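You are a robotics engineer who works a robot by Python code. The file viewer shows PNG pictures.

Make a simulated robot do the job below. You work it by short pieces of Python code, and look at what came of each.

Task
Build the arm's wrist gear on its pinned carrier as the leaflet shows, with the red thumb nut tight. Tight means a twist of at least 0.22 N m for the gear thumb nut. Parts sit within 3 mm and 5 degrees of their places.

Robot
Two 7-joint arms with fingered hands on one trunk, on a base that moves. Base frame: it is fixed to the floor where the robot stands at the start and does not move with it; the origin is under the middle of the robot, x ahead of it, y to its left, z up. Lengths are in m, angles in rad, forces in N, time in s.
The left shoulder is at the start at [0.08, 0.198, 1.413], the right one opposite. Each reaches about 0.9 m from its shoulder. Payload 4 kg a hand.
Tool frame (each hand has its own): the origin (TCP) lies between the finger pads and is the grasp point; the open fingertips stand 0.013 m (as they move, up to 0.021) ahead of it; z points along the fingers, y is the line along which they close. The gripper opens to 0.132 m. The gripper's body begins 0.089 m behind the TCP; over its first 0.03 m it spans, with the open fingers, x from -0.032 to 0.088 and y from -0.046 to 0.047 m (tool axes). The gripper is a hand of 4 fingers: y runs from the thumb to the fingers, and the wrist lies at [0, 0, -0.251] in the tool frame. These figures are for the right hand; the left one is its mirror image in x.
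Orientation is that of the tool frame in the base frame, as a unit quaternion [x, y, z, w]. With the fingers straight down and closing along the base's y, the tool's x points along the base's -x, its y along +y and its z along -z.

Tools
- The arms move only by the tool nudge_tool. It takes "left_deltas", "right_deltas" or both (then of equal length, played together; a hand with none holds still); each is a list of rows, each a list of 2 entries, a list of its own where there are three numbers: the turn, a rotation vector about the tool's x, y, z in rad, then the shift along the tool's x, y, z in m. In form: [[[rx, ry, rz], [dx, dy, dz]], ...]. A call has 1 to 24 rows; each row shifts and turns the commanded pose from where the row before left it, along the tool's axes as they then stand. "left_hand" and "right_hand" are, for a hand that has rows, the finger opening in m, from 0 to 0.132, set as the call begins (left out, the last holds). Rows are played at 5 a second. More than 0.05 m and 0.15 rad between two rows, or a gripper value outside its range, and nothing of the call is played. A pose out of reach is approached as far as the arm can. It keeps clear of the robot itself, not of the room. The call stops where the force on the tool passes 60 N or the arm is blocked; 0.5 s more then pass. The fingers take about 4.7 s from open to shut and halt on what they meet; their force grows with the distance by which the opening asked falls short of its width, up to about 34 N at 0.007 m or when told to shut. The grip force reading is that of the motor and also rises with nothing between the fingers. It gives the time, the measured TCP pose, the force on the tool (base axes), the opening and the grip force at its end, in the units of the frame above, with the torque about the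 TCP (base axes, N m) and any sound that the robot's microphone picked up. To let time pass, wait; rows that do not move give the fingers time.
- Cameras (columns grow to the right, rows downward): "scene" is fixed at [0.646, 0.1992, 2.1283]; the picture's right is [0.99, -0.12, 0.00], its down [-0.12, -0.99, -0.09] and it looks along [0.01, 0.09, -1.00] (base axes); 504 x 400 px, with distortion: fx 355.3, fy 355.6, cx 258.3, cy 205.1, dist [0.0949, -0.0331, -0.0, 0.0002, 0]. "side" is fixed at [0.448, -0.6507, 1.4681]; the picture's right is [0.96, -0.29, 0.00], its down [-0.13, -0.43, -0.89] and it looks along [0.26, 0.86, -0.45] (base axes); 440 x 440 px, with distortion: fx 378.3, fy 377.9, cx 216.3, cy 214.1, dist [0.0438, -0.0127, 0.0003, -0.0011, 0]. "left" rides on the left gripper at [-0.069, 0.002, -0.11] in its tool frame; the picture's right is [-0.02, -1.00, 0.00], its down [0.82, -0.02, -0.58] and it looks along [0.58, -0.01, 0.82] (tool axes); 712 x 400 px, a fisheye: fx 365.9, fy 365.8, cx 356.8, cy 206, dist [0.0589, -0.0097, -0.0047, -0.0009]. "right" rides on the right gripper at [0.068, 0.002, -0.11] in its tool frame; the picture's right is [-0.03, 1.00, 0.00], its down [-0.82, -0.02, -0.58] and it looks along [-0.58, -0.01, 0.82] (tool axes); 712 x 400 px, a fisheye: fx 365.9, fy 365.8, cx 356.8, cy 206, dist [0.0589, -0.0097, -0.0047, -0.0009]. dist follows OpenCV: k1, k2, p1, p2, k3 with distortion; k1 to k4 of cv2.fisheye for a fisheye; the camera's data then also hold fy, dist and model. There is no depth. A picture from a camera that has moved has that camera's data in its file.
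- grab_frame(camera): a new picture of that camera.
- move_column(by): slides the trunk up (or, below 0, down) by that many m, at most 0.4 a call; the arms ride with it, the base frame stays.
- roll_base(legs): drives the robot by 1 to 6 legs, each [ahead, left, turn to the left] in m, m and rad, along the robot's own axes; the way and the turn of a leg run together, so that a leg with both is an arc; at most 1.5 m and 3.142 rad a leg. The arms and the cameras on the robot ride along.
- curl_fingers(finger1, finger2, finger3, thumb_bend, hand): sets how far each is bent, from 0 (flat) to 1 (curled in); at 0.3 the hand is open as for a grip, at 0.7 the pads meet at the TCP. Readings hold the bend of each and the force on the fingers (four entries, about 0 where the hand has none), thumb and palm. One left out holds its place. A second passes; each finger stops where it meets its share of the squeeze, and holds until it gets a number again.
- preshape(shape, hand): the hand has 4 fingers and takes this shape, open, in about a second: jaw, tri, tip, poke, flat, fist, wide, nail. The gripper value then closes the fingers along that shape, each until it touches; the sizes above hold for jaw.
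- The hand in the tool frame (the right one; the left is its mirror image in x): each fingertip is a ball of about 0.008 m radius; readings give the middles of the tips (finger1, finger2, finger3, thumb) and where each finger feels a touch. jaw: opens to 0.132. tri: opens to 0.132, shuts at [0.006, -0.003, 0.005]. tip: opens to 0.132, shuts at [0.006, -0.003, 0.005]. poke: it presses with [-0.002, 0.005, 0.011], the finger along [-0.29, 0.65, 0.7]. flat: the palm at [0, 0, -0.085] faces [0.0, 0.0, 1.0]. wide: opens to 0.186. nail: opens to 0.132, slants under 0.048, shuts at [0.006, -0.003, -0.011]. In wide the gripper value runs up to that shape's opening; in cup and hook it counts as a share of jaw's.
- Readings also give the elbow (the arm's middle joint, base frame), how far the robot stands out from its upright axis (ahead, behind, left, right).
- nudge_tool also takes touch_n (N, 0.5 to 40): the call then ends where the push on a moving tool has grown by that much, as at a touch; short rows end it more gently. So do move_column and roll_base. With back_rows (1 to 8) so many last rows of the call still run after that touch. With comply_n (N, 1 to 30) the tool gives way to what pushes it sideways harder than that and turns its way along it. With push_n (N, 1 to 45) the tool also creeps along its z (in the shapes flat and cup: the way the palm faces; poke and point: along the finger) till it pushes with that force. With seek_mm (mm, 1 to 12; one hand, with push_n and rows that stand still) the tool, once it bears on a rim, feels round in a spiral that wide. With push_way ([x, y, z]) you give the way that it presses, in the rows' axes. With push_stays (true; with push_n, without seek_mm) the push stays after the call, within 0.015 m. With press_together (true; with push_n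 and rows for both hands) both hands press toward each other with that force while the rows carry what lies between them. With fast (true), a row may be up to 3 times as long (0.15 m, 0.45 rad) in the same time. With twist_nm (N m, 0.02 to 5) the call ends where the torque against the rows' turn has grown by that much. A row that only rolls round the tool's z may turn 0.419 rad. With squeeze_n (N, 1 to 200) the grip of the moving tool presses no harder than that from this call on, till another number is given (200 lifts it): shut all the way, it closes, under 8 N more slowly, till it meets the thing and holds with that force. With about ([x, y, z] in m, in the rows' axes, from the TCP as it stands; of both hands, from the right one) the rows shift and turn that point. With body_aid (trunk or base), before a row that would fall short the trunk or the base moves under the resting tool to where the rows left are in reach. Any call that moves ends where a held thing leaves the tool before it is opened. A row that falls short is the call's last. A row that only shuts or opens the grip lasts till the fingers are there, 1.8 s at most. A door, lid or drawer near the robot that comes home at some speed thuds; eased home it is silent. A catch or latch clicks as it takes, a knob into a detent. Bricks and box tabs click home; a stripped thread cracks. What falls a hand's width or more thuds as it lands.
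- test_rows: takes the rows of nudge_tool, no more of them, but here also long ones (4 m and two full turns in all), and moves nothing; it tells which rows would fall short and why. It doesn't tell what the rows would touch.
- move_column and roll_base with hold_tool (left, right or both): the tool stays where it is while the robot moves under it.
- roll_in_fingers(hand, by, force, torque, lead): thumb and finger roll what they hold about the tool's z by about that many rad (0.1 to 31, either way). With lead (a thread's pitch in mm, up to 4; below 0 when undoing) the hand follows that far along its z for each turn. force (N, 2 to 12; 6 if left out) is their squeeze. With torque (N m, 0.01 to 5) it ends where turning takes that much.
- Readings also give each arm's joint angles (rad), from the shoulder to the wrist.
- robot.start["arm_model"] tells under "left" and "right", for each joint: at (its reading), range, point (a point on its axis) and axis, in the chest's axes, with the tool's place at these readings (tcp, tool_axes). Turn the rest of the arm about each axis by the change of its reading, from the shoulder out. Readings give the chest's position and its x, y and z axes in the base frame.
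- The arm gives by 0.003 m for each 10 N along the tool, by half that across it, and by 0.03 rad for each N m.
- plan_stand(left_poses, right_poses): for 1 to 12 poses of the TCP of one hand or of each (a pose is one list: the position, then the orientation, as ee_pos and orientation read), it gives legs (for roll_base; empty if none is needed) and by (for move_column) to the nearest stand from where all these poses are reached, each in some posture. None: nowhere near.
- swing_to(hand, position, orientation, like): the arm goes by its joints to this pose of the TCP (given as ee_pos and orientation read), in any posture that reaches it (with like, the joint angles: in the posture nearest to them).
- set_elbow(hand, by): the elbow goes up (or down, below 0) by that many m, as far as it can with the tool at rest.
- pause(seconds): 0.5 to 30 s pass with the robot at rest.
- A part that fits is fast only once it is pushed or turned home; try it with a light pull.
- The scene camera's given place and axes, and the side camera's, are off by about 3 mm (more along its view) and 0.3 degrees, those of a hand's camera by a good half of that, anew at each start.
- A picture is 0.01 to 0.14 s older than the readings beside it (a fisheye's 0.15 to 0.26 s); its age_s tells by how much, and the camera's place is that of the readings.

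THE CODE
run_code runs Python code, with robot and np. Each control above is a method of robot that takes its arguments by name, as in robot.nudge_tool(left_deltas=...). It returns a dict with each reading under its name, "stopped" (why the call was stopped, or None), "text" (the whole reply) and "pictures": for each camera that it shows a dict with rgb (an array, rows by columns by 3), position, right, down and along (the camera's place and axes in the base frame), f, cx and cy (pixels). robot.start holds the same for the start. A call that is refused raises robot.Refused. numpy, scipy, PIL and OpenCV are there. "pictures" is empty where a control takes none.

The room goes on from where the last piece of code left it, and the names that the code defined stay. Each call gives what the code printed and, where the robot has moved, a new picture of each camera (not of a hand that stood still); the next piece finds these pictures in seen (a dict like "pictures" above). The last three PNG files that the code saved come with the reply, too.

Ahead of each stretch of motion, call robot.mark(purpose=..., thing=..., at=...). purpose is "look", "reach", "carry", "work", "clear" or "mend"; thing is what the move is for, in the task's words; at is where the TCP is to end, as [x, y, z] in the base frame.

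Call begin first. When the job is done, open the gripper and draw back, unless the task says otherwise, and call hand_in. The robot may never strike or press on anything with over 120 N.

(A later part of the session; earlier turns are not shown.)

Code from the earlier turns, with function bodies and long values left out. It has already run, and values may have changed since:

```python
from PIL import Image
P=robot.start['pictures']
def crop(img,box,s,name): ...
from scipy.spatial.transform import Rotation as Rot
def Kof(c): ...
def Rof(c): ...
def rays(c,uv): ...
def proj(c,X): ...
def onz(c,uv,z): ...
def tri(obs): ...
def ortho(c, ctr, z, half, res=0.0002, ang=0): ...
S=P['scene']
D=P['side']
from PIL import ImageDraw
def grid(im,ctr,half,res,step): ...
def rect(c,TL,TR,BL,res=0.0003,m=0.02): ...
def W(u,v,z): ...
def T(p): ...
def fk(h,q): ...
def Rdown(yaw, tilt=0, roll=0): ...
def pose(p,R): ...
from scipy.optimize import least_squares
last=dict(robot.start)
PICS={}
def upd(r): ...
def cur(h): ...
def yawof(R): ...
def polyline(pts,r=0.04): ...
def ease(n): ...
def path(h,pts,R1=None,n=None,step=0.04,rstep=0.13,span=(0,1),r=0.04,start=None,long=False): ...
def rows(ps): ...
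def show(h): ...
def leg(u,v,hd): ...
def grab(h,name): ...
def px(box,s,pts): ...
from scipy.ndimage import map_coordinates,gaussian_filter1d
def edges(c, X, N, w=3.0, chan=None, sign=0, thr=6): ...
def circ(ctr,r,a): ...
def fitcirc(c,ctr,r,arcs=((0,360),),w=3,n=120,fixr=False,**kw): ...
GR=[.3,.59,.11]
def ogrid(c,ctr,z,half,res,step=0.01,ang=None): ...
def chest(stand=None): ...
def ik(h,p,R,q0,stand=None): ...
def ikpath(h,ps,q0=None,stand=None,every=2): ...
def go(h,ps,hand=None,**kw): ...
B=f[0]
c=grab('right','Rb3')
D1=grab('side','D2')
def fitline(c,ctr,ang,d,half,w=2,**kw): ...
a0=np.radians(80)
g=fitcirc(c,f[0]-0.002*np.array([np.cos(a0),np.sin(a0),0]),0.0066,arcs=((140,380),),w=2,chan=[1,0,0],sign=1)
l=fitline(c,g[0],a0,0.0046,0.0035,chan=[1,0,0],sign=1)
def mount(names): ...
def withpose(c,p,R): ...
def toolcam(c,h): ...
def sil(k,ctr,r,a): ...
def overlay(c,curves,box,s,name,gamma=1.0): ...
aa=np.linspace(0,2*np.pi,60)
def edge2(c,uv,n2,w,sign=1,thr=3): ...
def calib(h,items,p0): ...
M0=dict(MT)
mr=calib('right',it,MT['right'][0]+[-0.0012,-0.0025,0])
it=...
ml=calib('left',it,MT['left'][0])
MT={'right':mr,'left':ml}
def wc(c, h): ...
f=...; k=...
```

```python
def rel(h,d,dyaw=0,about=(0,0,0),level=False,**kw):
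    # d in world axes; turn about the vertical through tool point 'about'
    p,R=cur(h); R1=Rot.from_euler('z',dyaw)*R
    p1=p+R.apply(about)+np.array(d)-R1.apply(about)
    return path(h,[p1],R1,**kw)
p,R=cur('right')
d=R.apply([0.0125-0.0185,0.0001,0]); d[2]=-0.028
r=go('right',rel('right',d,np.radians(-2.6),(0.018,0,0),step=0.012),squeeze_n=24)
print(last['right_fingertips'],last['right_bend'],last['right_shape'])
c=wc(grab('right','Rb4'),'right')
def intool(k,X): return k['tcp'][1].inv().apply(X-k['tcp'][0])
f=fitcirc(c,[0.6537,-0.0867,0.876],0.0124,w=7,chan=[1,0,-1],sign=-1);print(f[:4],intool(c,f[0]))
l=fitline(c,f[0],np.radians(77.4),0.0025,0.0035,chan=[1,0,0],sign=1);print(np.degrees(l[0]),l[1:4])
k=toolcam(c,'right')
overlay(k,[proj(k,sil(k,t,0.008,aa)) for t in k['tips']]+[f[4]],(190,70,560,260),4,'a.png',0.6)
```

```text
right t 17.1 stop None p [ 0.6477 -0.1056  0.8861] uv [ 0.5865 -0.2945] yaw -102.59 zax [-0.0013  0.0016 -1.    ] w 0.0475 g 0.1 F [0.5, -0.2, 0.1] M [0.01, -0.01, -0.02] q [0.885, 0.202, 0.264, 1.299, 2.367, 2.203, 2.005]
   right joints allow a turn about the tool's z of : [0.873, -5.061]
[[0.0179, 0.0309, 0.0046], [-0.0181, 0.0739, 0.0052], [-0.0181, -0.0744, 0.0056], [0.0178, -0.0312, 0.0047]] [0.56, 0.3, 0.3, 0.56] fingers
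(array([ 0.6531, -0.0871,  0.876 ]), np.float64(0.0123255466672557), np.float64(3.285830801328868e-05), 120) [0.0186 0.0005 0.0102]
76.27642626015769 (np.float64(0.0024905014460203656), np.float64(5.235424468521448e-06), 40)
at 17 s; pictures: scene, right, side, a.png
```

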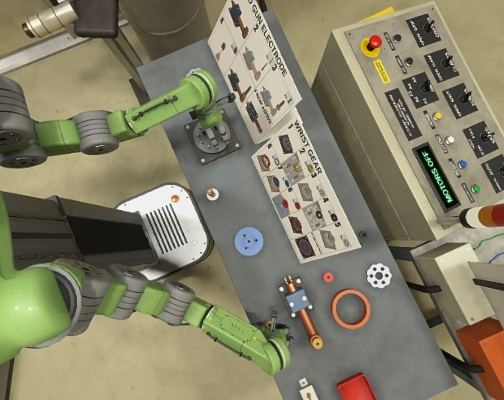

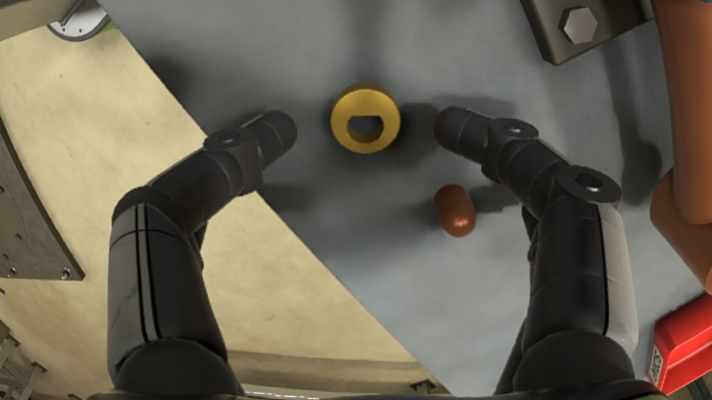

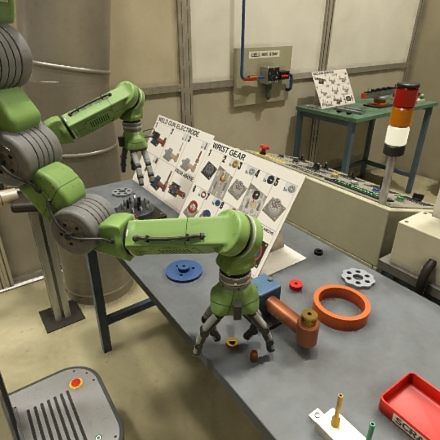

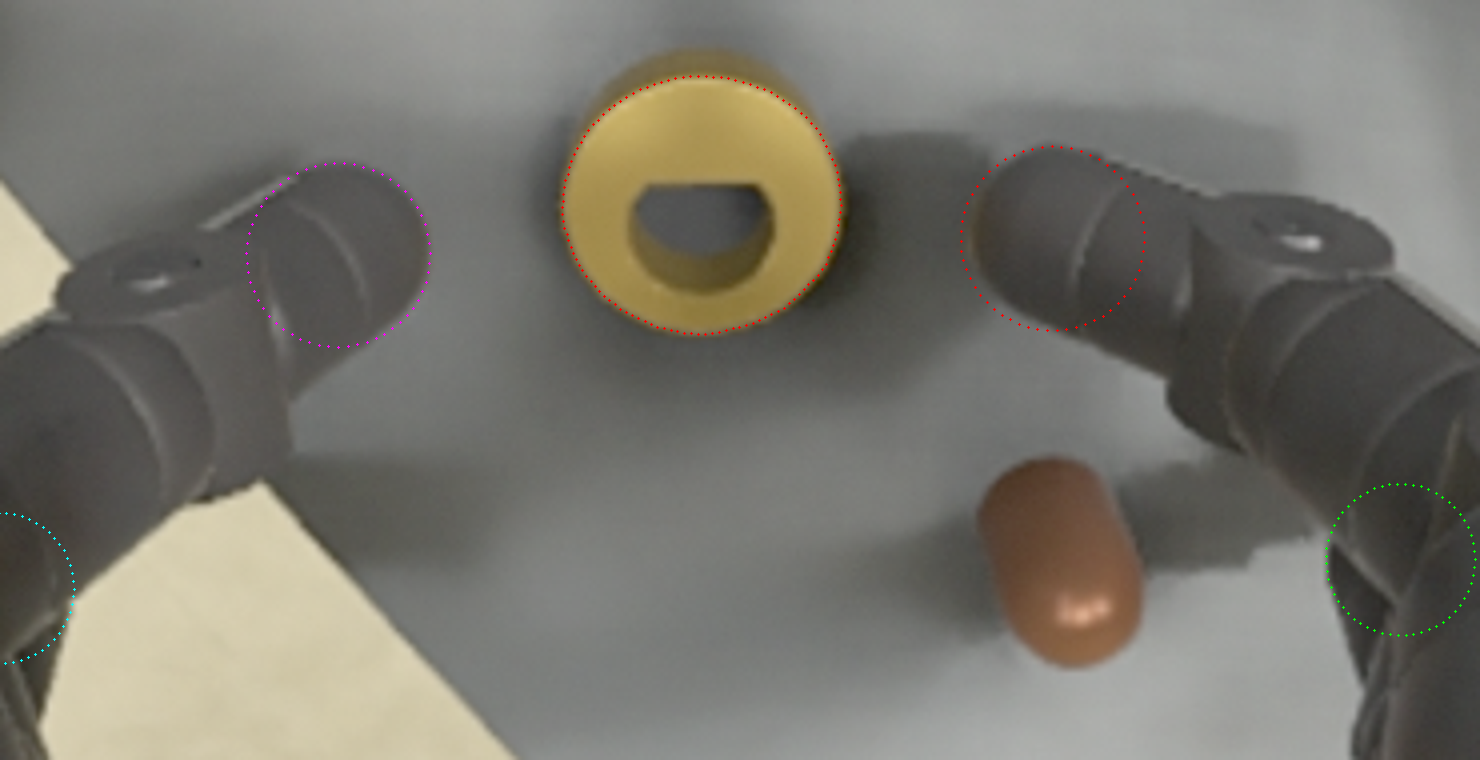

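```python
Z=[0,0,0]
r=go('right',[[Z,[0,0,0.002]]]*2+[[Z,[0,0,0.001]]]*8+[[Z,[0,0,-0.0006]]],touch_n=2.0,back_rows=1)
print(last['right_finger forces'])
c=wc(grab('right','Rb5'),'right')
f=fitcirc(c,[0.6537,-0.0867,0.876],0.0124,w=7,chan=[1,0,-1],sign=-1);print(f[:4],intool(c,f[0]))
```

```text
right t 19.4 stop None p [ 0.6497 -0.1052  0.8751] uv [ 0.5885 -0.2947] yaw -102.59 zax [ 0.0016  0.0013 -1.    ] w 0.0475 g 0.1 F [0.4, 0.8, -0.2] M [0.0, -0.02, -0.01] q [0.885, 0.215, 0.236, 1.279, 2.4, 2.147, 2.039]
   right joints allow a turn about the tool's z of : [0.873, -5.061]
[0.0, 0.0, 0.0, 0.0, 0.1, 0.0]
(array([ 0.6547, -0.0869,  0.876 ]), np.float64(0.012251540562736548), np.float64(3.557631044152389e-05), 120) [ 0.019   0.0005 -0.001 ]
at 19 s; pictures: scene, right, side
```

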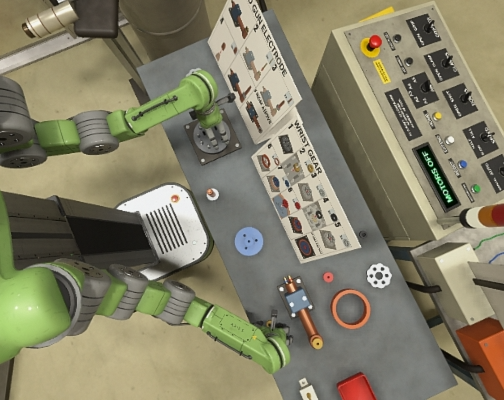

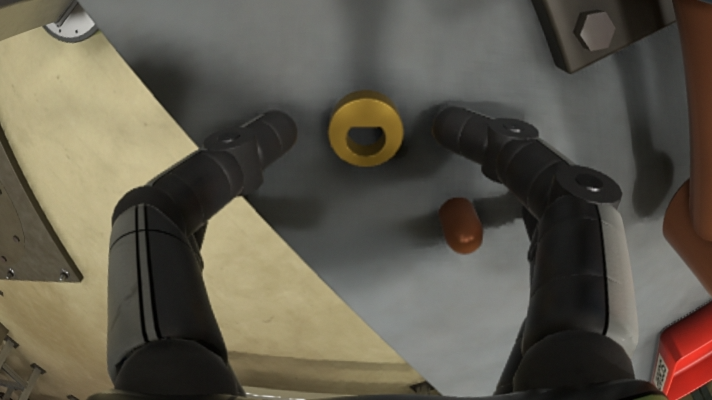

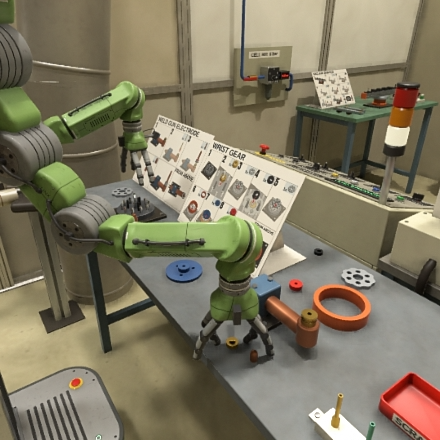

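```python
r=go('right',[[Z,[-0.002,0.0003,0.001]]]+[[Z,[0,0,0.001]]]*7+[[Z,[0,0,-0.0008]]],touch_n=2.0,back_rows=1)
print(last['right_finger forces'])
c=wc(grab('right','Rb6'),'right')
for z in(0.872,0.870,0.868):
  for n,ar in(('Rb1',((50,290),)),('Rb3',((0,360),)),('Rb4',((0,360),)),('Rb5',((0,360),)),('Rb6',((0,360),))):
    k=wc(PICS[n],'right'); f=fitcirc(k,[0.653,-0.089,z],0.0128,arcs=ar,w=7,chan=[1,0,-1],sign=-1);print(n,f[0],round(f[1]*1e3,3),intool(k,f[0]))
```

```text
right t 21.4 stop None p [ 0.648  -0.1089  0.8756] uv [ 0.5858 -0.2977] yaw -102.50 zax [ 0.0016  0.0013 -1.    ] w 0.0475 g 0.5 F [0.9, 0.0, 1.8] M [0.04, -0.06, -0.01] q [0.89, 0.216, 0.236, 1.278, 2.403, 2.143, 2.035]
   right_touch : [[0.0189, 0.0319, 0.0154], None, None, None]
   right joints allow a turn about the tool's z of : [0.873, -5.061]
   a touch in row 4; it went on from row 9 : 
[1.4, 0.0, 0.0, 0.0, 0.0, 0.0]
Rb1 [ 0.6519 -0.0878  0.872 ] 12.783 [-0.0713  0.0256  0.0544]
Rb3 [ 0.6535 -0.0881  0.872 ] 12.812 [0.0113 0.0001 0.0424]
Rb4 [ 0.6528 -0.0887  0.872 ] 12.73 [0.017  0.0006 0.0142]
Rb5 [ 0.6544 -0.0886  0.872 ] 12.695 [0.0173 0.0005 0.003 ]
Rb6 [ 0.653  -0.0896  0.872 ] 12.781 [0.0193 0.0001 0.0033]
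Rb1 [ 0.6521 -0.0895  0.87  ] 12.938 [-0.0729  0.026   0.0564]
Rb3 [ 0.6534 -0.0889  0.87  ] 12.979 [0.0106 0.0002 0.0444]
Rb4 [ 0.6526 -0.0895  0.87  ] 12.933 [0.0162 0.0006 0.0162]
Rb5 [ 0.6542 -0.0895  0.87  ] 12.916 [0.0164 0.0006 0.005 ]
Rb6 [ 0.6528 -0.0904  0.87  ] 13.004 [0.0185 0.0001 0.0053]
Rb1 [ 0.6522 -0.0912  0.868 ] 13.092 [-0.0746  0.0263  0.0584]
Rb3 [ 0.6533 -0.0896  0.868 ] 13.145 [0.0099 0.0002 0.0464]
Rb4 [ 0.6525 -0.0903  0.868 ] 13.135 [0.0154 0.0007 0.0182]
Rb5 [ 0.654  -0.0903  0.868 ] 13.138 [0.0155 0.0006 0.007 ]
Rb6 [ 0.6526 -0.0913  0.868 ] 13.226 [0.0176 0.0001 0.0073]
at 21 s; pictures: scene, side
```

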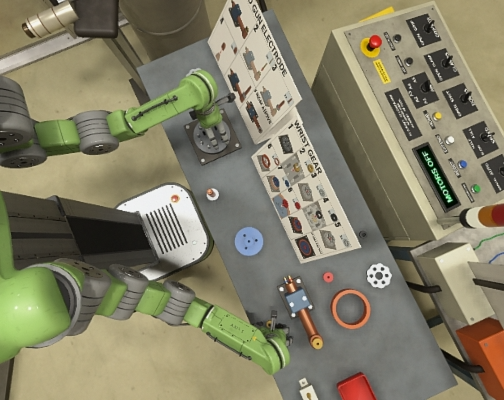

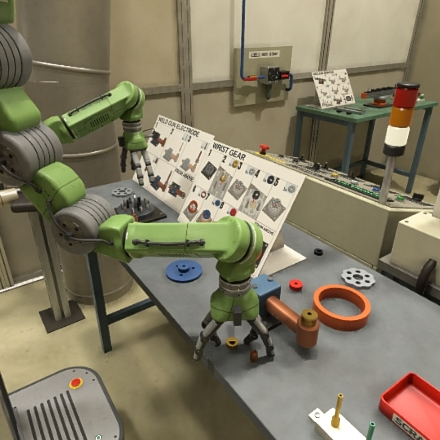

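```python
def curl(h,**kw):
    r=upd(robot.curl_fingers(hand=h,**kw)); show(h); print('  tips',last[h+'_fingertips'],last[h+'_bend'],last[h+'_finger forces'],r.get(h+'_touch'))
    for k in r:
        if k not in robot.start and 'touch' not in k: print('  ',k,':',r[k])
    return r
k=wc(PICS['Rb6'],'right'); f=fitcirc(k,[0.653,-0.09,0.87],0.013,w=7,chan=[1,0,-1],sign=-1)
a=np.radians(np.arange(40,115,3.))
overlay(k,[proj(k,circ(f[0]-[0,0,t],0.0131,a)[0]) for t in(0.008,0.010,0.012)]+[proj(k,circ(f[0]-[0.0005,0.002,0.010],0.00675,a+np.pi)[0])],(315,80,415,180),10,'a.png',0.6)
r=curl('right',finger1=0.7,thumb_bend=0.7)
c=wc(grab('right','Rb7'),'right')
f=fitcirc(c,[0.653,-0.09,0.87],0.013,w=7,chan=[1,0,-1],sign=-1);print(f[:4],intool(c,f[0]))
overlay(c,[f[4]],(230,70,520,220),5,'b.png',0.6)
```

```text
right t 22.6 stop None p [ 0.6494 -0.108   0.8779] uv [ 0.5874 -0.2973] yaw -102.50 zax [ 0.0062  0.005  -1.    ] w 0.0226 g 5.3 F [0.8, -0.1, 3.1] M [0.04, -0.16, -0.02] q [0.892, 0.215, 0.239, 1.281, 2.402, 2.149, 2.032]
  tips [[0.0171, 0.0351, 0.0079], [-0.0181, 0.0739, 0.0052], [-0.0181, -0.0744, 0.0056], [0.0186, -0.0008, 0.0012]] [0.52, 0.3, 0.3, 0.73] [6.5, 0.1, 0.1, 0.0, 3.9, 0.0] [[0.0195, 0.0325, 0.0109], None, None, [0.0187, 0.0039, 0.0033]]
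   left_mean force : [-0.05, 0.07, -0.01]
   right_mean force : [-0.64, 0.16, 3.32]
numpy/_core/fromnumeric.py:3860: RuntimeWarning: Mean of empty slice.
  return _methods._mean(a, axis=axis, dtype=dtype,
numpy/_core/_methods.py:144: RuntimeWarning: invalid value encountered in scalar divide
  ret = ret.dtype.type(ret / rcount)
(array([-14.9661,   6.0098,   0.87  ]), np.float64(16.781513306265836), np.float64(nan), 0) [  2.586  -16.5707  -0.0786]
at 23 s; pictures: scene, right, side, a.png, b.png
```

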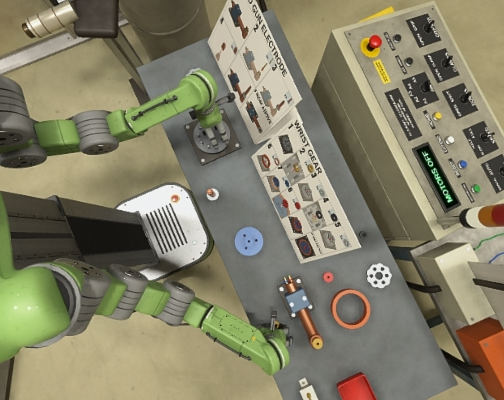

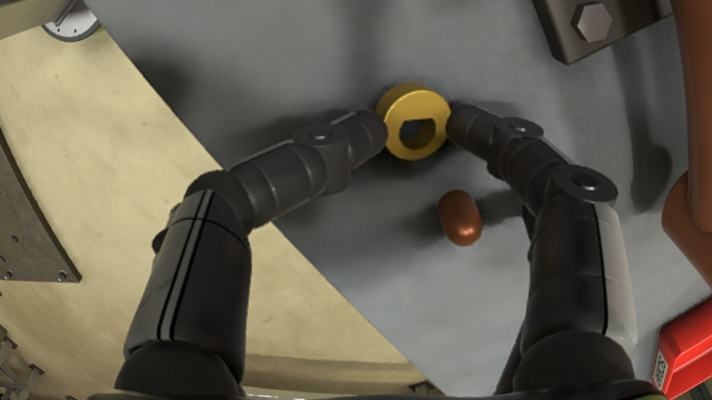

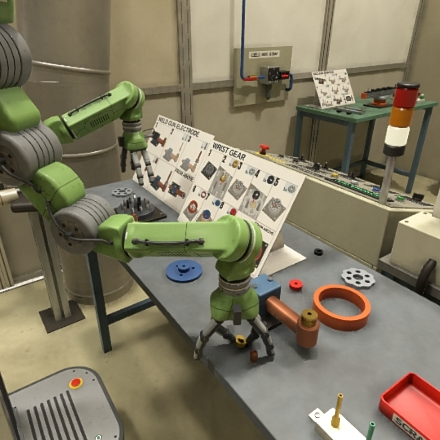

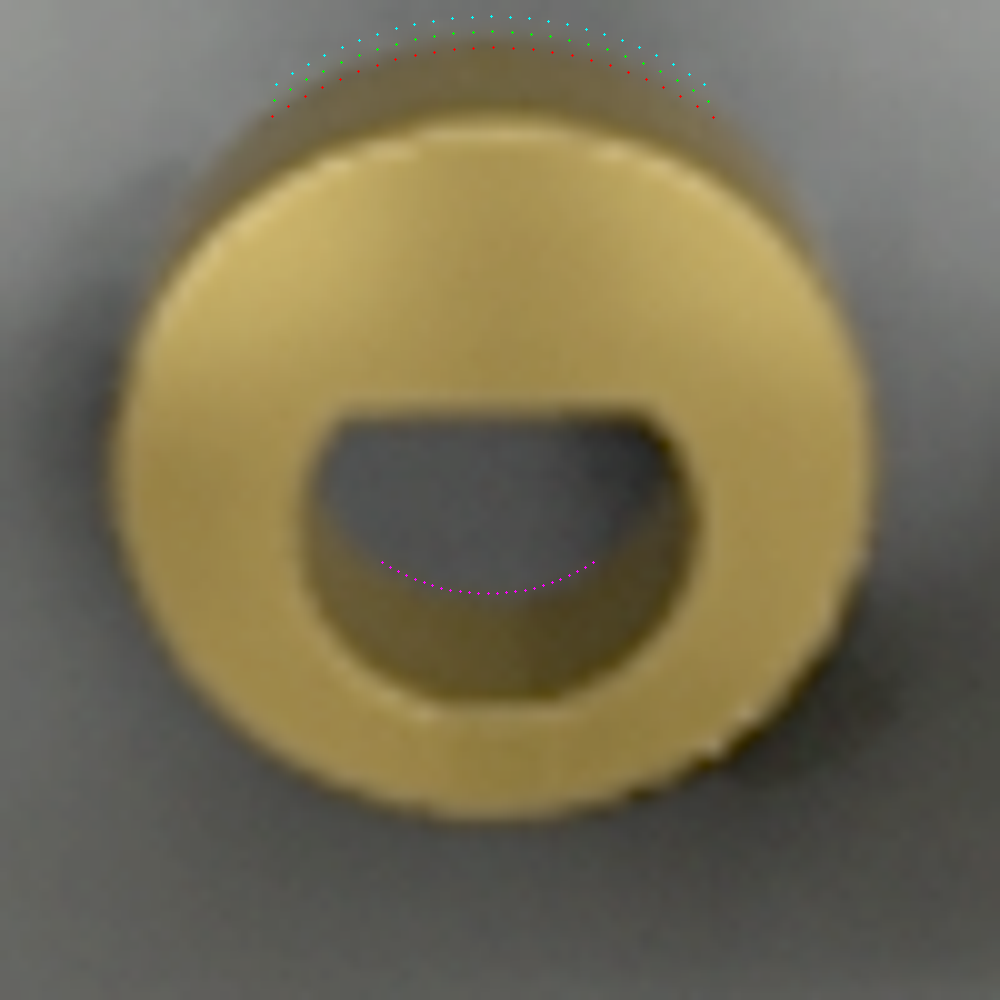

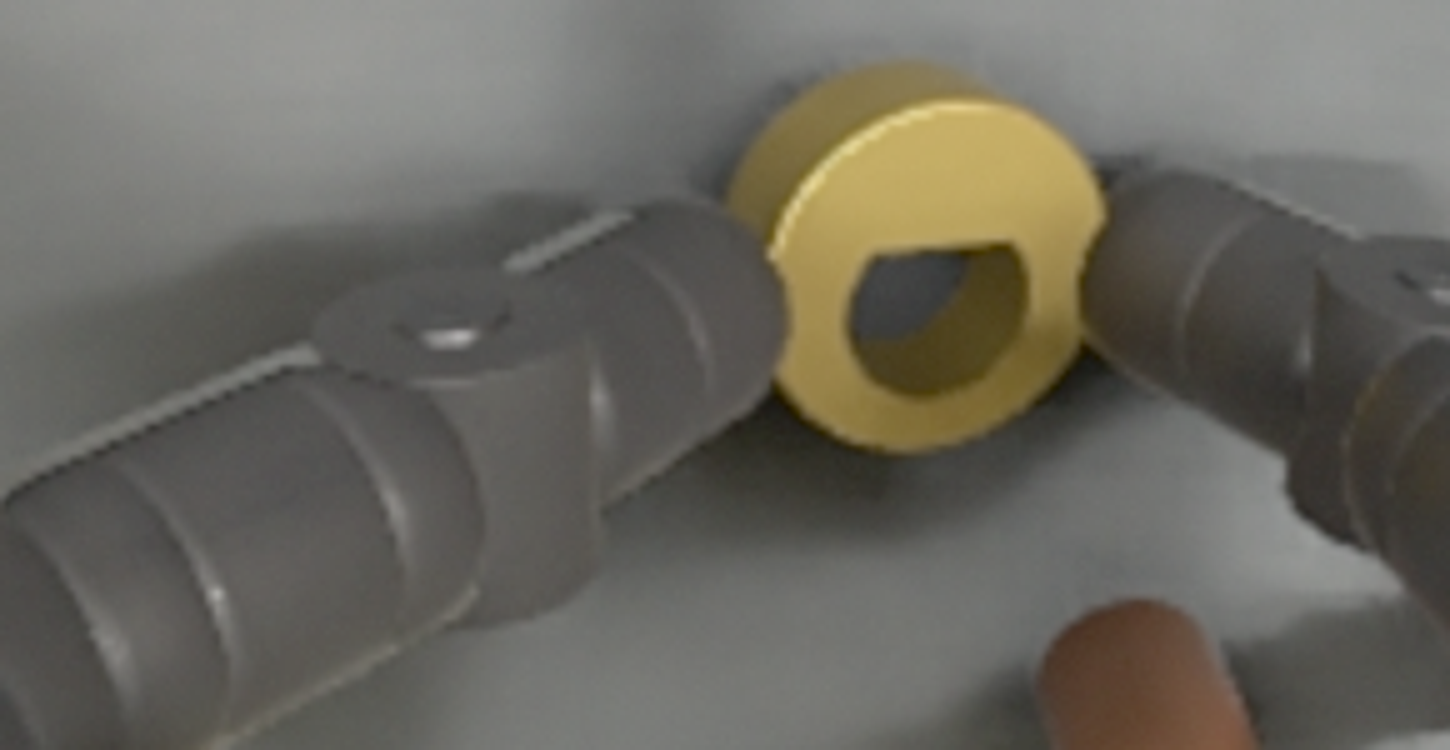

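```python
robot.mark(purpose='mend',thing='brass cam',at=list(cur('right')[0]))
r=curl('right',thumb_bend=0.62,finger1=0.49)
c=wc(grab('right','Rb8'),'right')
B=onz(c,[(415,127)],0.87)[0]; print(B)
k1=wc(PICS['Rb1'],'right')
k=toolcam(k1,'right')
for uv in[(625,195),(527,140),(201,145)]:
    d=rays(k,uv)[0]; print(k['position']+d*(0.027-k['position'][0])/d[0])
print('block corner',tri([(k1,(597,131)),(D,px((190,235),6,(323,283)))]),tri([(S,px((130,0),3,(492,941))),(D,px((190,235),6,(415,362)))]),tri([(S,px((130,0),3,(465,889))),(D,px((190,235),6,(323,283)))]))
print('cap',onz(wc(PICS['Rb4'],'right'),[(452,200)],0.860))
print('plate corner',onz(wc(PICS['Rb4'],'right'),[(558,60)],0.868),onz(S,px((130,0),3,(485,955)),0.875))
ogrid(c,B,0.87,0.025,0.0001,0.005,0).save('a.png')
```

```text
right t 23.6 stop None p [ 0.6488 -0.1074  0.8773] uv [ 0.587  -0.2965] yaw -102.50 zax [ 0.0062  0.005  -1.    ] w 0.0521 g 1.8 F [1.1, -0.7, 3.3] M [0.01, -0.19, -0.03] q [0.89, 0.213, 0.239, 1.283, 2.403, 2.147, 2.033]
  tips [[0.0186, 0.0492, 0.0081], [-0.0181, 0.0739, 0.0052], [-0.0181, -0.0744, 0.0056], [0.0183, -0.0171, 0.0035]] [0.44, 0.3, 0.3, 0.62] [3.4, 0.0, 0.1, 0.0, 0.0, 0.0] [[0.0178, 0.0515, 0.0174], None, None, None]
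   left_mean force : [0.18, 0.01, -0.25]
   right_mean force : [-0.26, 0.18, 3.45]
[ 0.6707 -0.094   0.87  ]
[ 0.027   0.0599 -0.0514]
[ 0.027   0.0453 -0.0233]
[ 0.027  -0.0463 -0.0218]
block corner (array([0.7109, 0.0057, 0.9439]), [array([1.2, 0.1]), array([-0.1,  0.1])]) (array([ 0.7274, -0.0516,  0.947 ]), [array([-0.7, -0.2]), array([ 1.1, -0.1])]) (array([0.7093, 0.0039, 0.9457]), [array([0.3, 0.1]), array([-0.5,  0. ])])
cap [[ 0.6822 -0.1401  0.86  ]]
plate corner [[ 0.73   -0.0804  0.868 ]] [[ 0.7248 -0.082   0.875 ]]
at 24 s; pictures: scene, right, side, a.png
```

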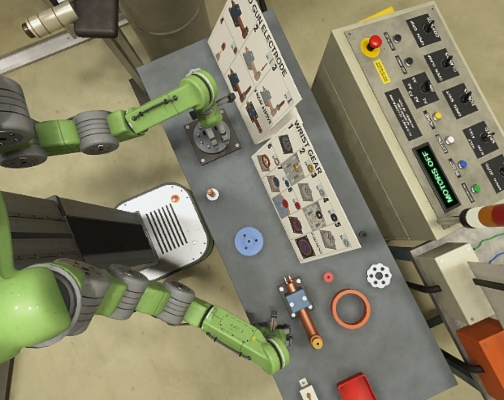

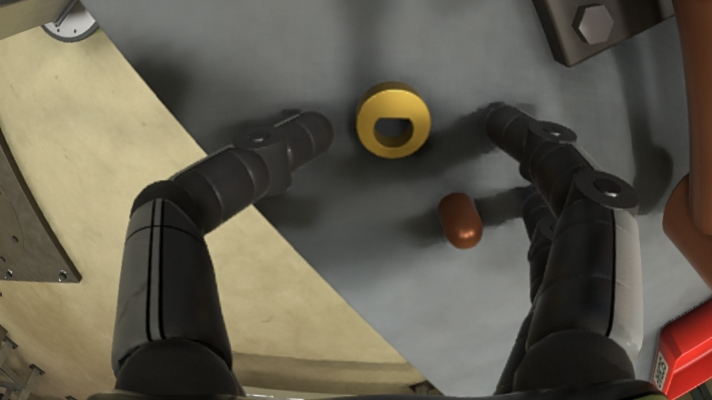

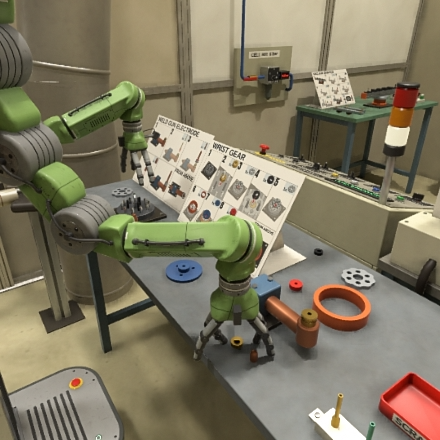

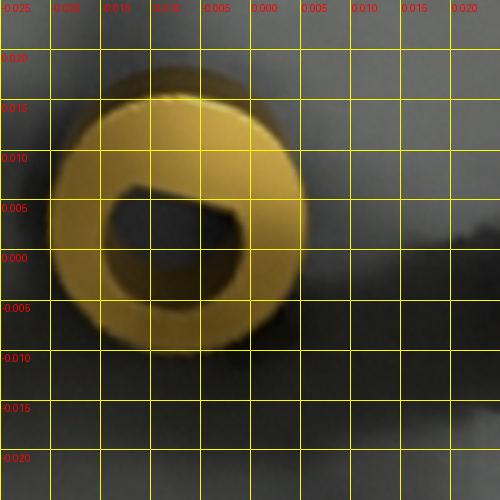

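```python
f=fitcirc(c,[0.6635,-0.0913,0.87],0.013,w=5,chan=[1,0,-1],sign=-1);print(f[:4]); B=f[0]
l=fitline(c,f[0],np.radians(76),0.0026,0.0035,chan=[1,0,0],sign=1);print(np.degrees(l[0]),l[1:4])
TILT=np.radians(-16)
Rg=Rdown(l[0]-np.pi,TILT); PIN=np.array([-0.018,0,-0.011])
tgt=B+[0,0,0.04]-Rg.apply(PIN); p,R=cur('right')
robot.mark(purpose='mend',thing='brass cam',at=list(B-Rg.apply(PIN)))
ps=path('right',[p+[0,0,0.028],tgt],Rg,step=0.015,span=(0.2,1),r=0.015)
print(robot.test_rows(right_deltas=rows(ps))['text'])
r=go('right',ps,0.038)
print(last['right_fingertips'],last['right_bend'],last['right_shape'])
```

```text
(array([ 0.6636, -0.0914,  0.87  ]), np.float64(0.012994035058570623), np.float64(3.9807794148121606e-05), 120)
74.91561197536628 (np.float64(0.0027420449081343944), np.float64(1.3325438335901659e-05), 40)
every row is in reach
right fingertips at the last pose, as now bent (base frame): [[0.721, -0.066, 0.9], [0.736, -0.106, 0.893], [0.593, -0.067, 0.893], [0.657, -0.05, 0.905]]
right t 25.3 stop None p [ 0.6684 -0.0722  0.9021] uv [ 0.6162 -0.2688] yaw -105.21 zax [ 0.0657  0.2598 -0.9634] w 0.0451 g 0.0 F [-1.2, -0.9, 0.1] M [0.0, 0.04, -0.03] q [0.937, 0.278, 0.257, 1.22, 2.536, 2.34, 1.967]
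   right joints allow a turn about the tool's z of : [1.047, -5.061]
[[0.0181, 0.0212, -0.013], [-0.019, 0.0277, -0.0078], [-0.0184, -0.0272, -0.0101], [0.0185, -0.0299, -0.0068]] [0.68, 0.61, 0.64, 0.45] nail
at 25 s; pictures: scene, right, side
```

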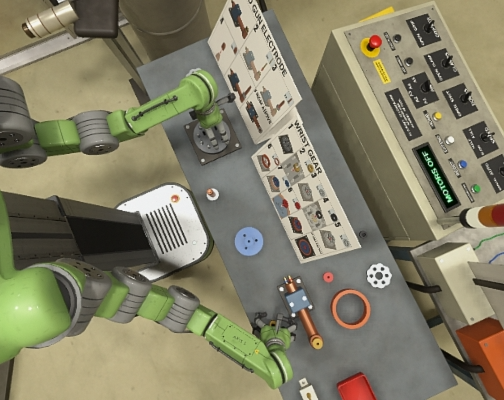

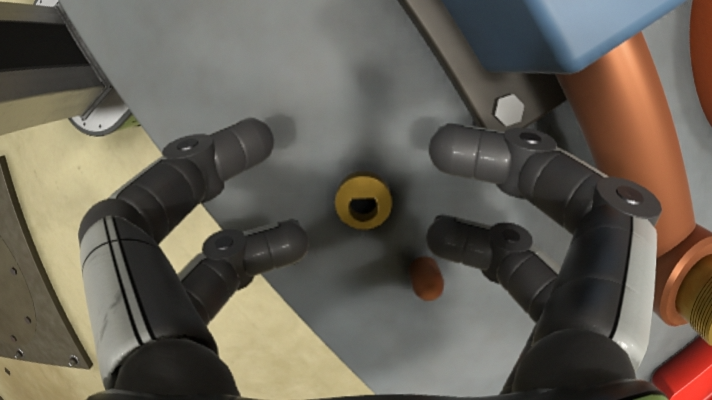

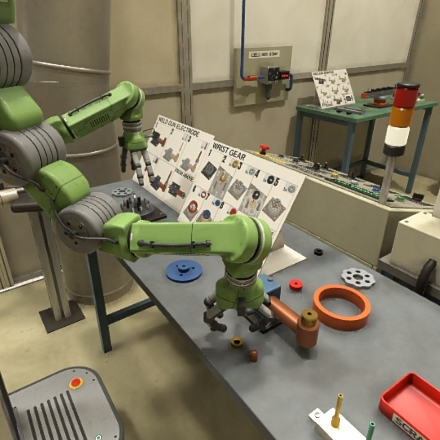

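```python
def locate(c,guess,r,**kw):
    f=fitcirc(c,guess,r,**kw); X=c['position']+(f[0]-c['position'])*r/f[1]
    return X,f
def tp(c,pt): return c['tcp'][0]+c['tcp'][1].apply(pt)
BR=dict(chan=[1,0,-1],sign=-1)
c=wc(grab('right','Rb9'),'right')
X,f=locate(c,B,0.013,w=7,**BR); d=X-tp(c,PIN); print(X,f[1:4],d)
d[2]=-0.032
r=go('right',rel('right',d,step=0.012))
print(last['right_fingertips'],last['right_bend'],last['right_shape'])
c=wc(grab('right','Rb10'),'right')
X,f=locate(c,B,0.013,w=7,**BR); d=X-tp(c,PIN); print(X,f[1:4],d)
```

```text
[ 0.6629 -0.091   0.8689] (np.float64(0.01291042323426945), np.float64(6.835714112652866e-05), 120) [-0.0007  0.0009 -0.039 ]
right t 26.8 stop None p [ 0.6678 -0.0711  0.8703] uv [ 0.616  -0.2675] yaw -105.21 zax [ 0.0657  0.2598 -0.9634] w 0.038 g 0.1 F [-0.2, -0.2, 0.3] M [0.0, -0.01, 0.0] q [0.937, 0.304, 0.183, 1.173, 2.628, 2.19, 2.042]
   right joints allow a turn about the tool's z of : [0.873, -5.061]
[[0.0178, 0.0267, -0.0111], [-0.0183, 0.027, -0.0112], [-0.0182, -0.0277, -0.0107], [0.0178, -0.0275, -0.0113]] [0.63, 0.63, 0.63, 0.47] nail
[ 0.6628 -0.0915  0.8698] (np.float64(0.012983149259985545), np.float64(6.225103575765566e-05), 120) [-0.0002 -0.0003 -0.0067]
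at 27 s; pictures: scene, right, side
```

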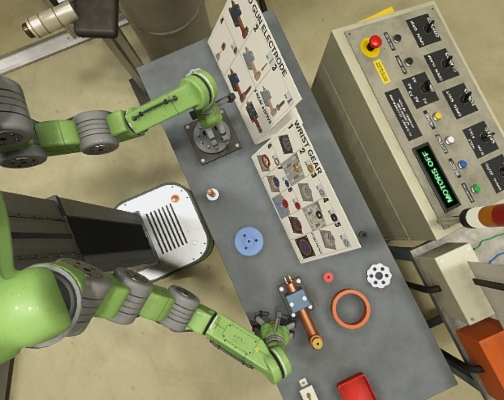

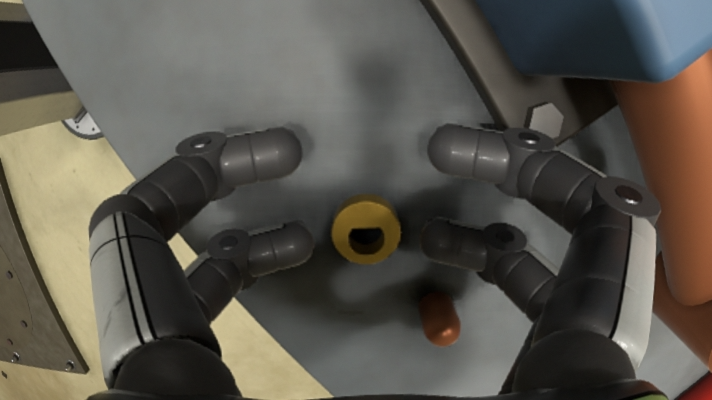

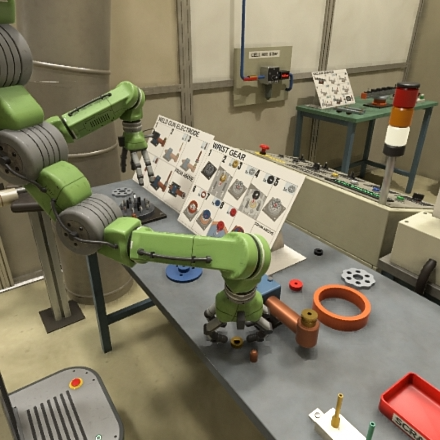

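```python
def dn(h): return list(map(float,cur(h)[1].inv().apply([0,0,-1.])))
def vrows(h,steps): 
    w=np.array(dn(h)); return [[Z,list(map(float,w*s))] for s in steps]
STILL=lambda n:[[Z,Z]]*n
def fing(h): print('  tips',last[h+'_fingertips'],last[h+'_finger forces'])
r=go('right',vrows('right',[0.003,0.002,0,0,0]),push_n=3,push_way=dn('right')); fing('right')
c=wc(grab('right','Rb11'),'right')
X,f=locate(c,B,0.013,w=7,**BR); d=X-tp(c,PIN); print(X,f[1:4],d)
if np.hypot(*d[:2])<0.0015:
    r=go('right',STILL(5),0.018,squeeze_n=10,push_n=3,push_way=dn('right')); fing('right')
    c=wc(grab('right','Rb12'),'right')
    X,f=locate(c,B,0.013,w=7,**BR); d=X-tp(c,PIN); print(X,f[1:4],d)
overlay(c,[f[4]],(250,120,480,290),6,'a.png',0.6)
```

```text
right t 28.2 stop None p [ 0.6691 -0.0708  0.8627] uv [ 0.6173 -0.2676] yaw -105.21 zax [ 0.0654  0.2571 -0.9642] w 0.0384 g 0.1 F [1.1, 0.4, 4.0] M [-0.08, 0.03, 0.01] q [0.935, 0.311, 0.168, 1.161, 2.649, 2.152, 2.059]
   left_mean force : [-0.34, 0.0, 0.03]
   right_mean force : [0.4, 0.49, 2.32]
   right_touch : [None, [-0.0227, 0.0218, -0.0033], [-0.023, -0.0221, -0.003], None]
   right joints allow a turn about the tool's z of : [0.873, -5.061]
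  tips [[0.0178, 0.0267, -0.0111], [-0.0183, 0.027, -0.0112], [-0.0182, -0.0277, -0.0107], [0.0178, -0.0275, -0.0113]] [0.1, 2.0, 1.7, 0.0, 0.2, 0.0]
[ 0.6634 -0.091   0.869 ] (np.float64(0.012890463448633583), np.float64(5.723928717789491e-05), 120) [-0.0004 -0.0006  0.0003]
right t 30.5 stop None p [ 0.6683 -0.0721  0.864 ] uv [ 0.6162 -0.2686] yaw -105.17 zax [ 0.0693  0.2552 -0.9644] w 0.0185 g 0.1 F [-0.8, -1.4, 7.3] M [-0.17, 0.09, -0.02] q [0.934, 0.311, 0.168, 1.161, 2.646, 2.152, 2.061]
   left_mean force : [0.13, -0.17, -0.18]
   right_mean force : [-0.03, -0.79, 4.9]
   right_touch : [None, [-0.0201, 0.0125, -0.0077], [-0.0202, -0.0141, -0.0056], None]
   right joints allow a turn about the tool's z of : [0.873, -5.061]
  tips [[0.0183, 0.0175, -0.011], [-0.0179, 0.0189, -0.0097], [-0.0179, -0.0194, -0.0103], [0.0175, -0.0161, -0.0114]] [0.0, 7.3, 8.0, 0.1, 0.0, 0.0]
[ 0.6627 -0.0912  0.8692] (np.float64(0.012909477303977993), np.float64(5.756229371509276e-05), 102) [-0.0003 -0.0001 -0.0009]
at 31 s; pictures: scene, right, side, a.png
```

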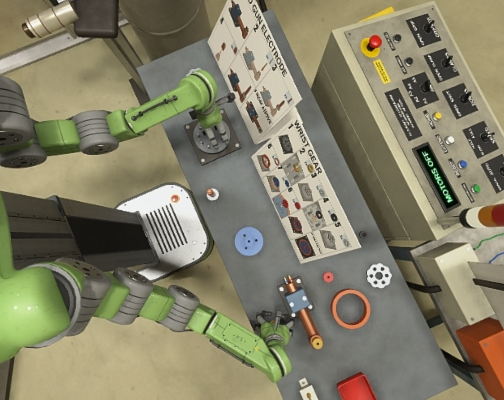

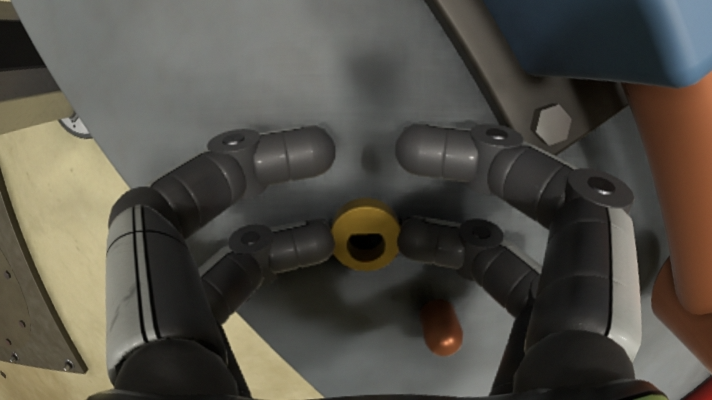

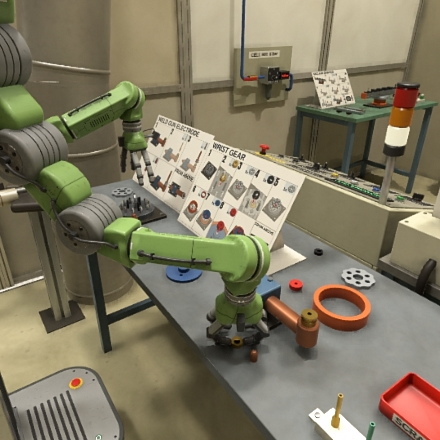

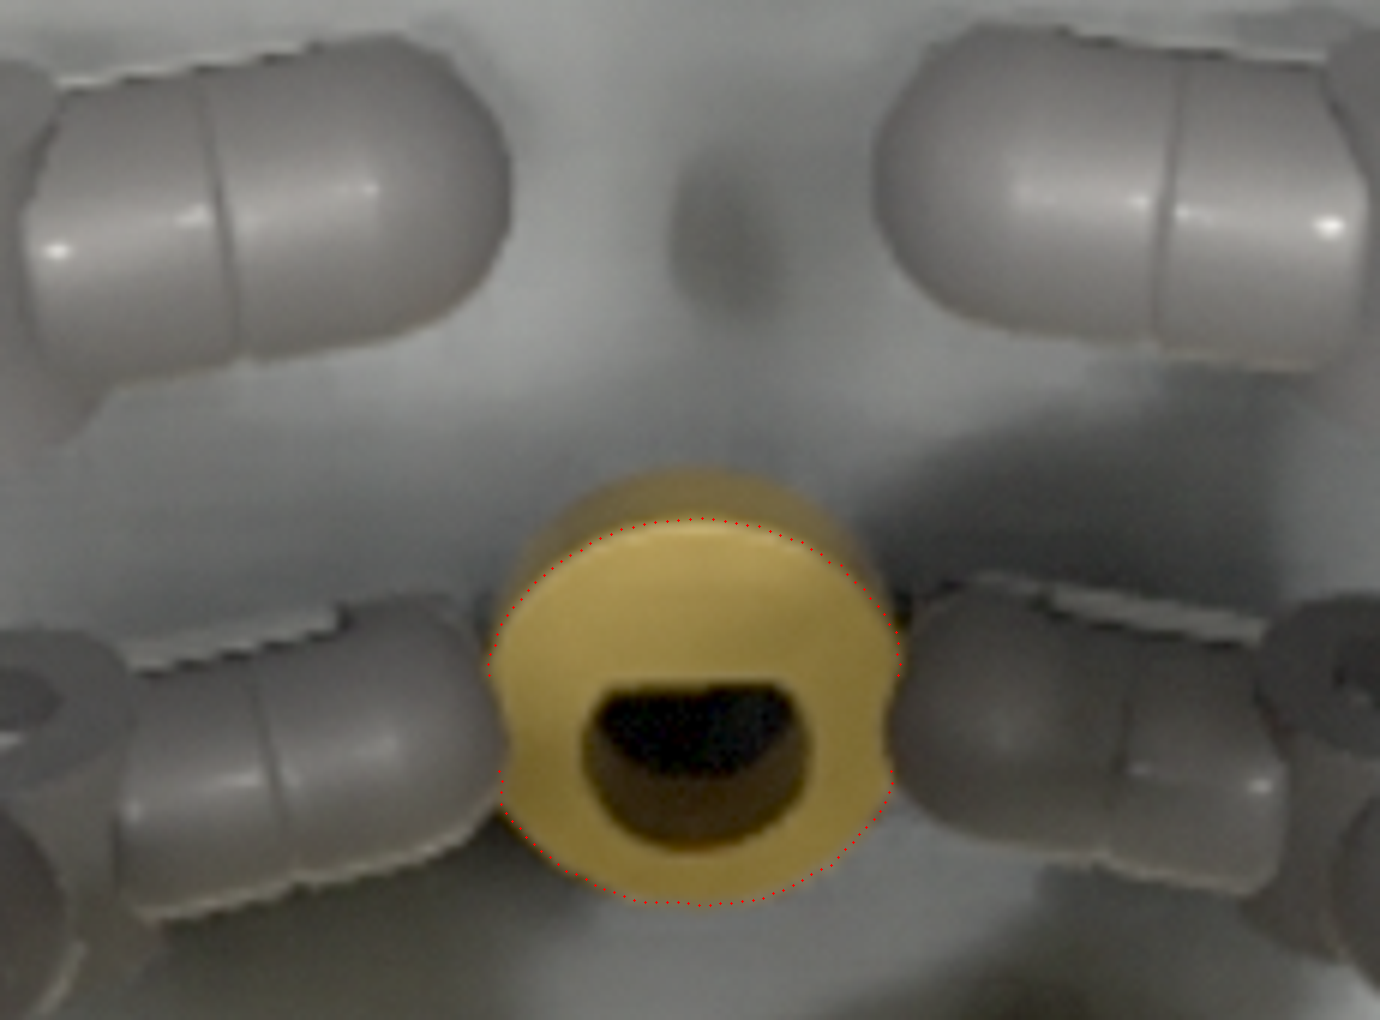

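```python
robot.mark(purpose='carry',thing='brass cam',at=[0.532,0.568,0.90])
r=go('right',vrows('right',[0.004,0.008,0.008,0.01,0.01])); fing('right')
c=wc(grab('right','Rb13'),'right')
X,f=locate(c,tp(c,PIN),0.013,w=7,**BR); d=X-tp(c,PIN); print(X,f[1:4],d)
overlay(c,[f[4]],(250,120,480,290),5,'a.png',0.6)
```

```text
right t 33.0 stop stopped in row 5 (right hand): the force on the tool passed its limit at 62 N (the readings are from after the stop); the commanded pose is now the measured one p [ 0.6776 -0.0793  0.8633] uv [ 0.6229 -0.2783] yaw -105.47 zax [ 0.0722  0.217  -0.9735] w 0.02 g 0.0 F [0.0, -2.2, 9.7] M [-0.21, 0.04, 0.0] q [0.92, 0.332, 0.161, 1.147, 2.646, 2.101, 2.107]
   right_touch : [None, [-0.0182, 0.0154, -0.0072], [-0.0194, -0.0106, -0.006], None]
   right joints allow a turn about the tool's z of : [0.873, -5.061]
   stops so far : 1, the hardest at 62 N
   stopped in row 5 (right hand) : the force on the tool passed its limit at 62 N (the readings are from after the stop); the commanded pose is now the measured one
  tips [[0.0182, 0.0189, -0.0113], [-0.0179, 0.021, -0.0103], [-0.0186, -0.0158, -0.0101], [0.0188, -0.0189, -0.0109]] [0.0, 10.1, 11.0, 0.0, 0.0, 0.1]
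[ 0.6731 -0.099   0.8689] (np.float64(0.012858740308557408), np.float64(5.611363081526287e-05), 99) [ 0.002  -0.0005 -0.0013]
at 33 s; hardest force stop 62 N; pictures: scene, right, side, a.png
```

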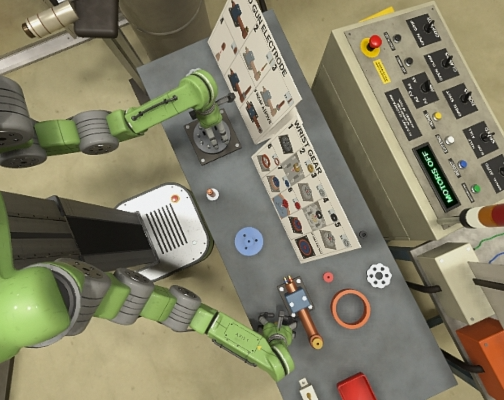

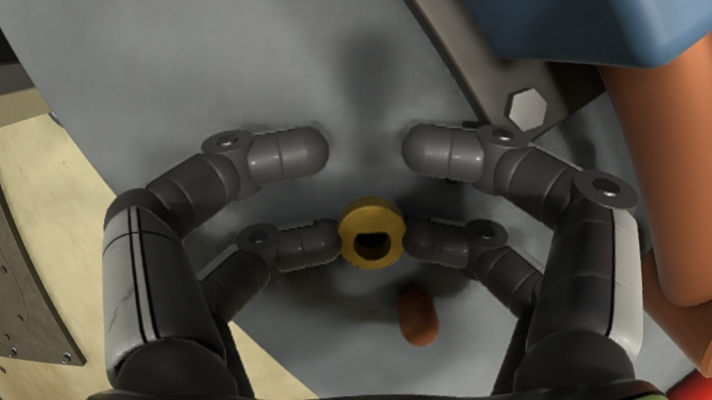

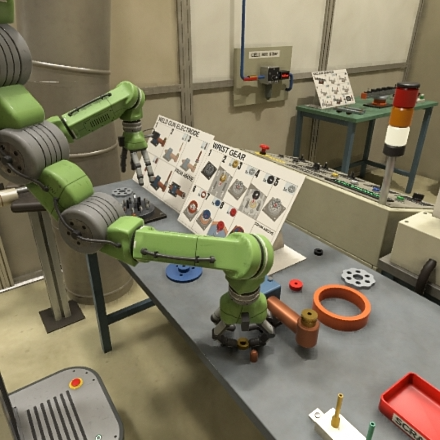

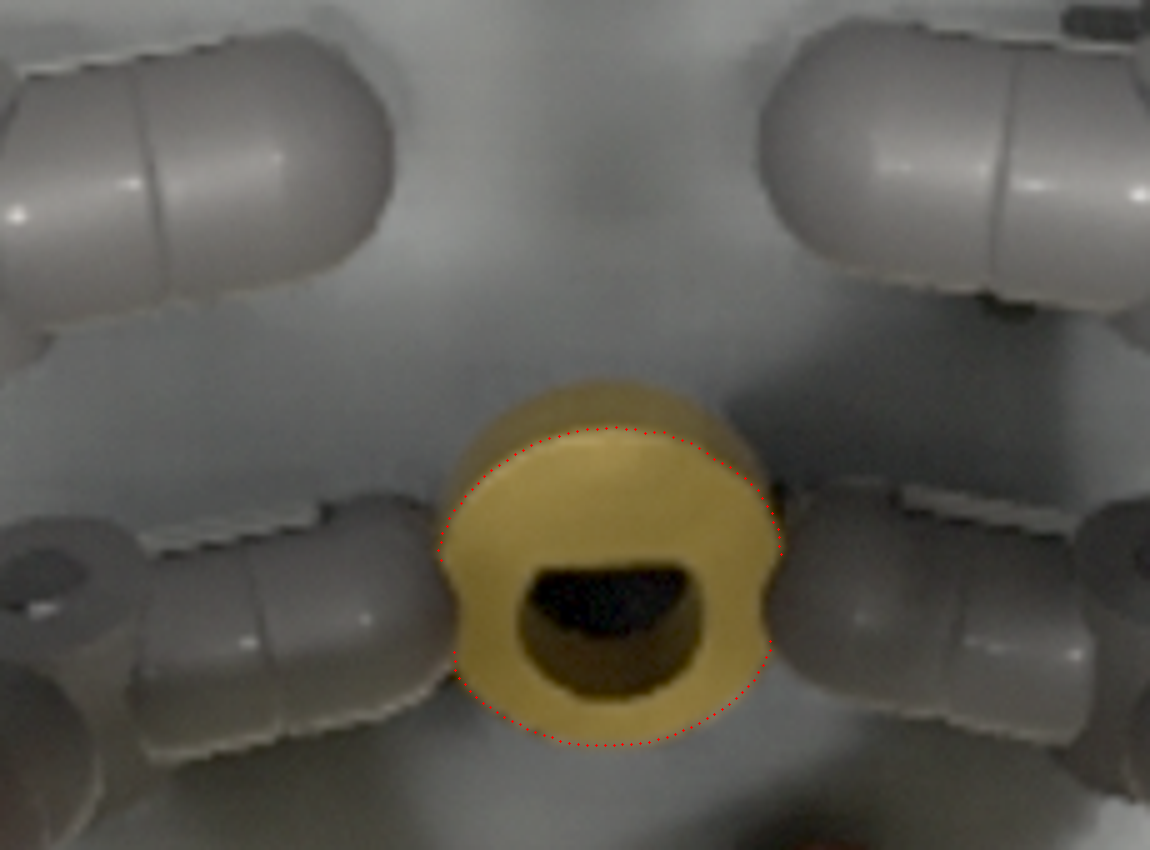

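```python
def DOWN(h,steps): return vrows(h,[abs(s) for s in steps])
def UP(h,steps): return vrows(h,[-abs(s) for s in steps])
rw=UP('right',[0.004,0.008,0.008,0.01,0.01])
dz=cur('right')[1].apply(np.sum([x[1] for x in rw],0)); print(dz); assert dz[2]>0.035
r=go('right',rw); fing('right')
c=wc(grab('right','Rb14'),'right')
X,f=locate(c,tp(c,PIN),0.013,w=7,**BR); d=X-tp(c,PIN); print(X,f[1:4],d)
overlay(c,[f[4]],(250,120,480,290),5,'a.png',0.6)
```

```text
[-0.   -0.    0.04]
right t 34.5 stop None p [ 0.6759 -0.0782  0.9008] uv [ 0.6216 -0.2767] yaw -105.56 zax [ 0.0731  0.2225 -0.9722] w 0.0219 g 0.1 F [-0.8, 0.7, -1.0] M [0.02, 0.02, -0.03] q [0.923, 0.286, 0.248, 1.218, 2.545, 2.286, 2.016]
   right_touch : [None, [-0.017, 0.012, -0.0111], [-0.0176, -0.0137, -0.0111], None]
   right joints allow a turn about the tool's z of : [0.873, -5.061]
   stops so far : 1, the hardest at 62 N
  tips [[0.0182, 0.0189, -0.0113], [-0.0177, 0.0177, -0.0109], [-0.0185, -0.0198, -0.0113], [0.0188, -0.0189, -0.0109]] [0.0, 3.3, 3.4, 0.1, 0.0, 0.0]
[ 0.6705 -0.097   0.9079] (np.float64(0.013081465832506349), np.float64(0.0001566143715600087), 102) [-0.0007  0.0003  0.0007]
at 35 s; pictures: scene, right, side, a.png
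```

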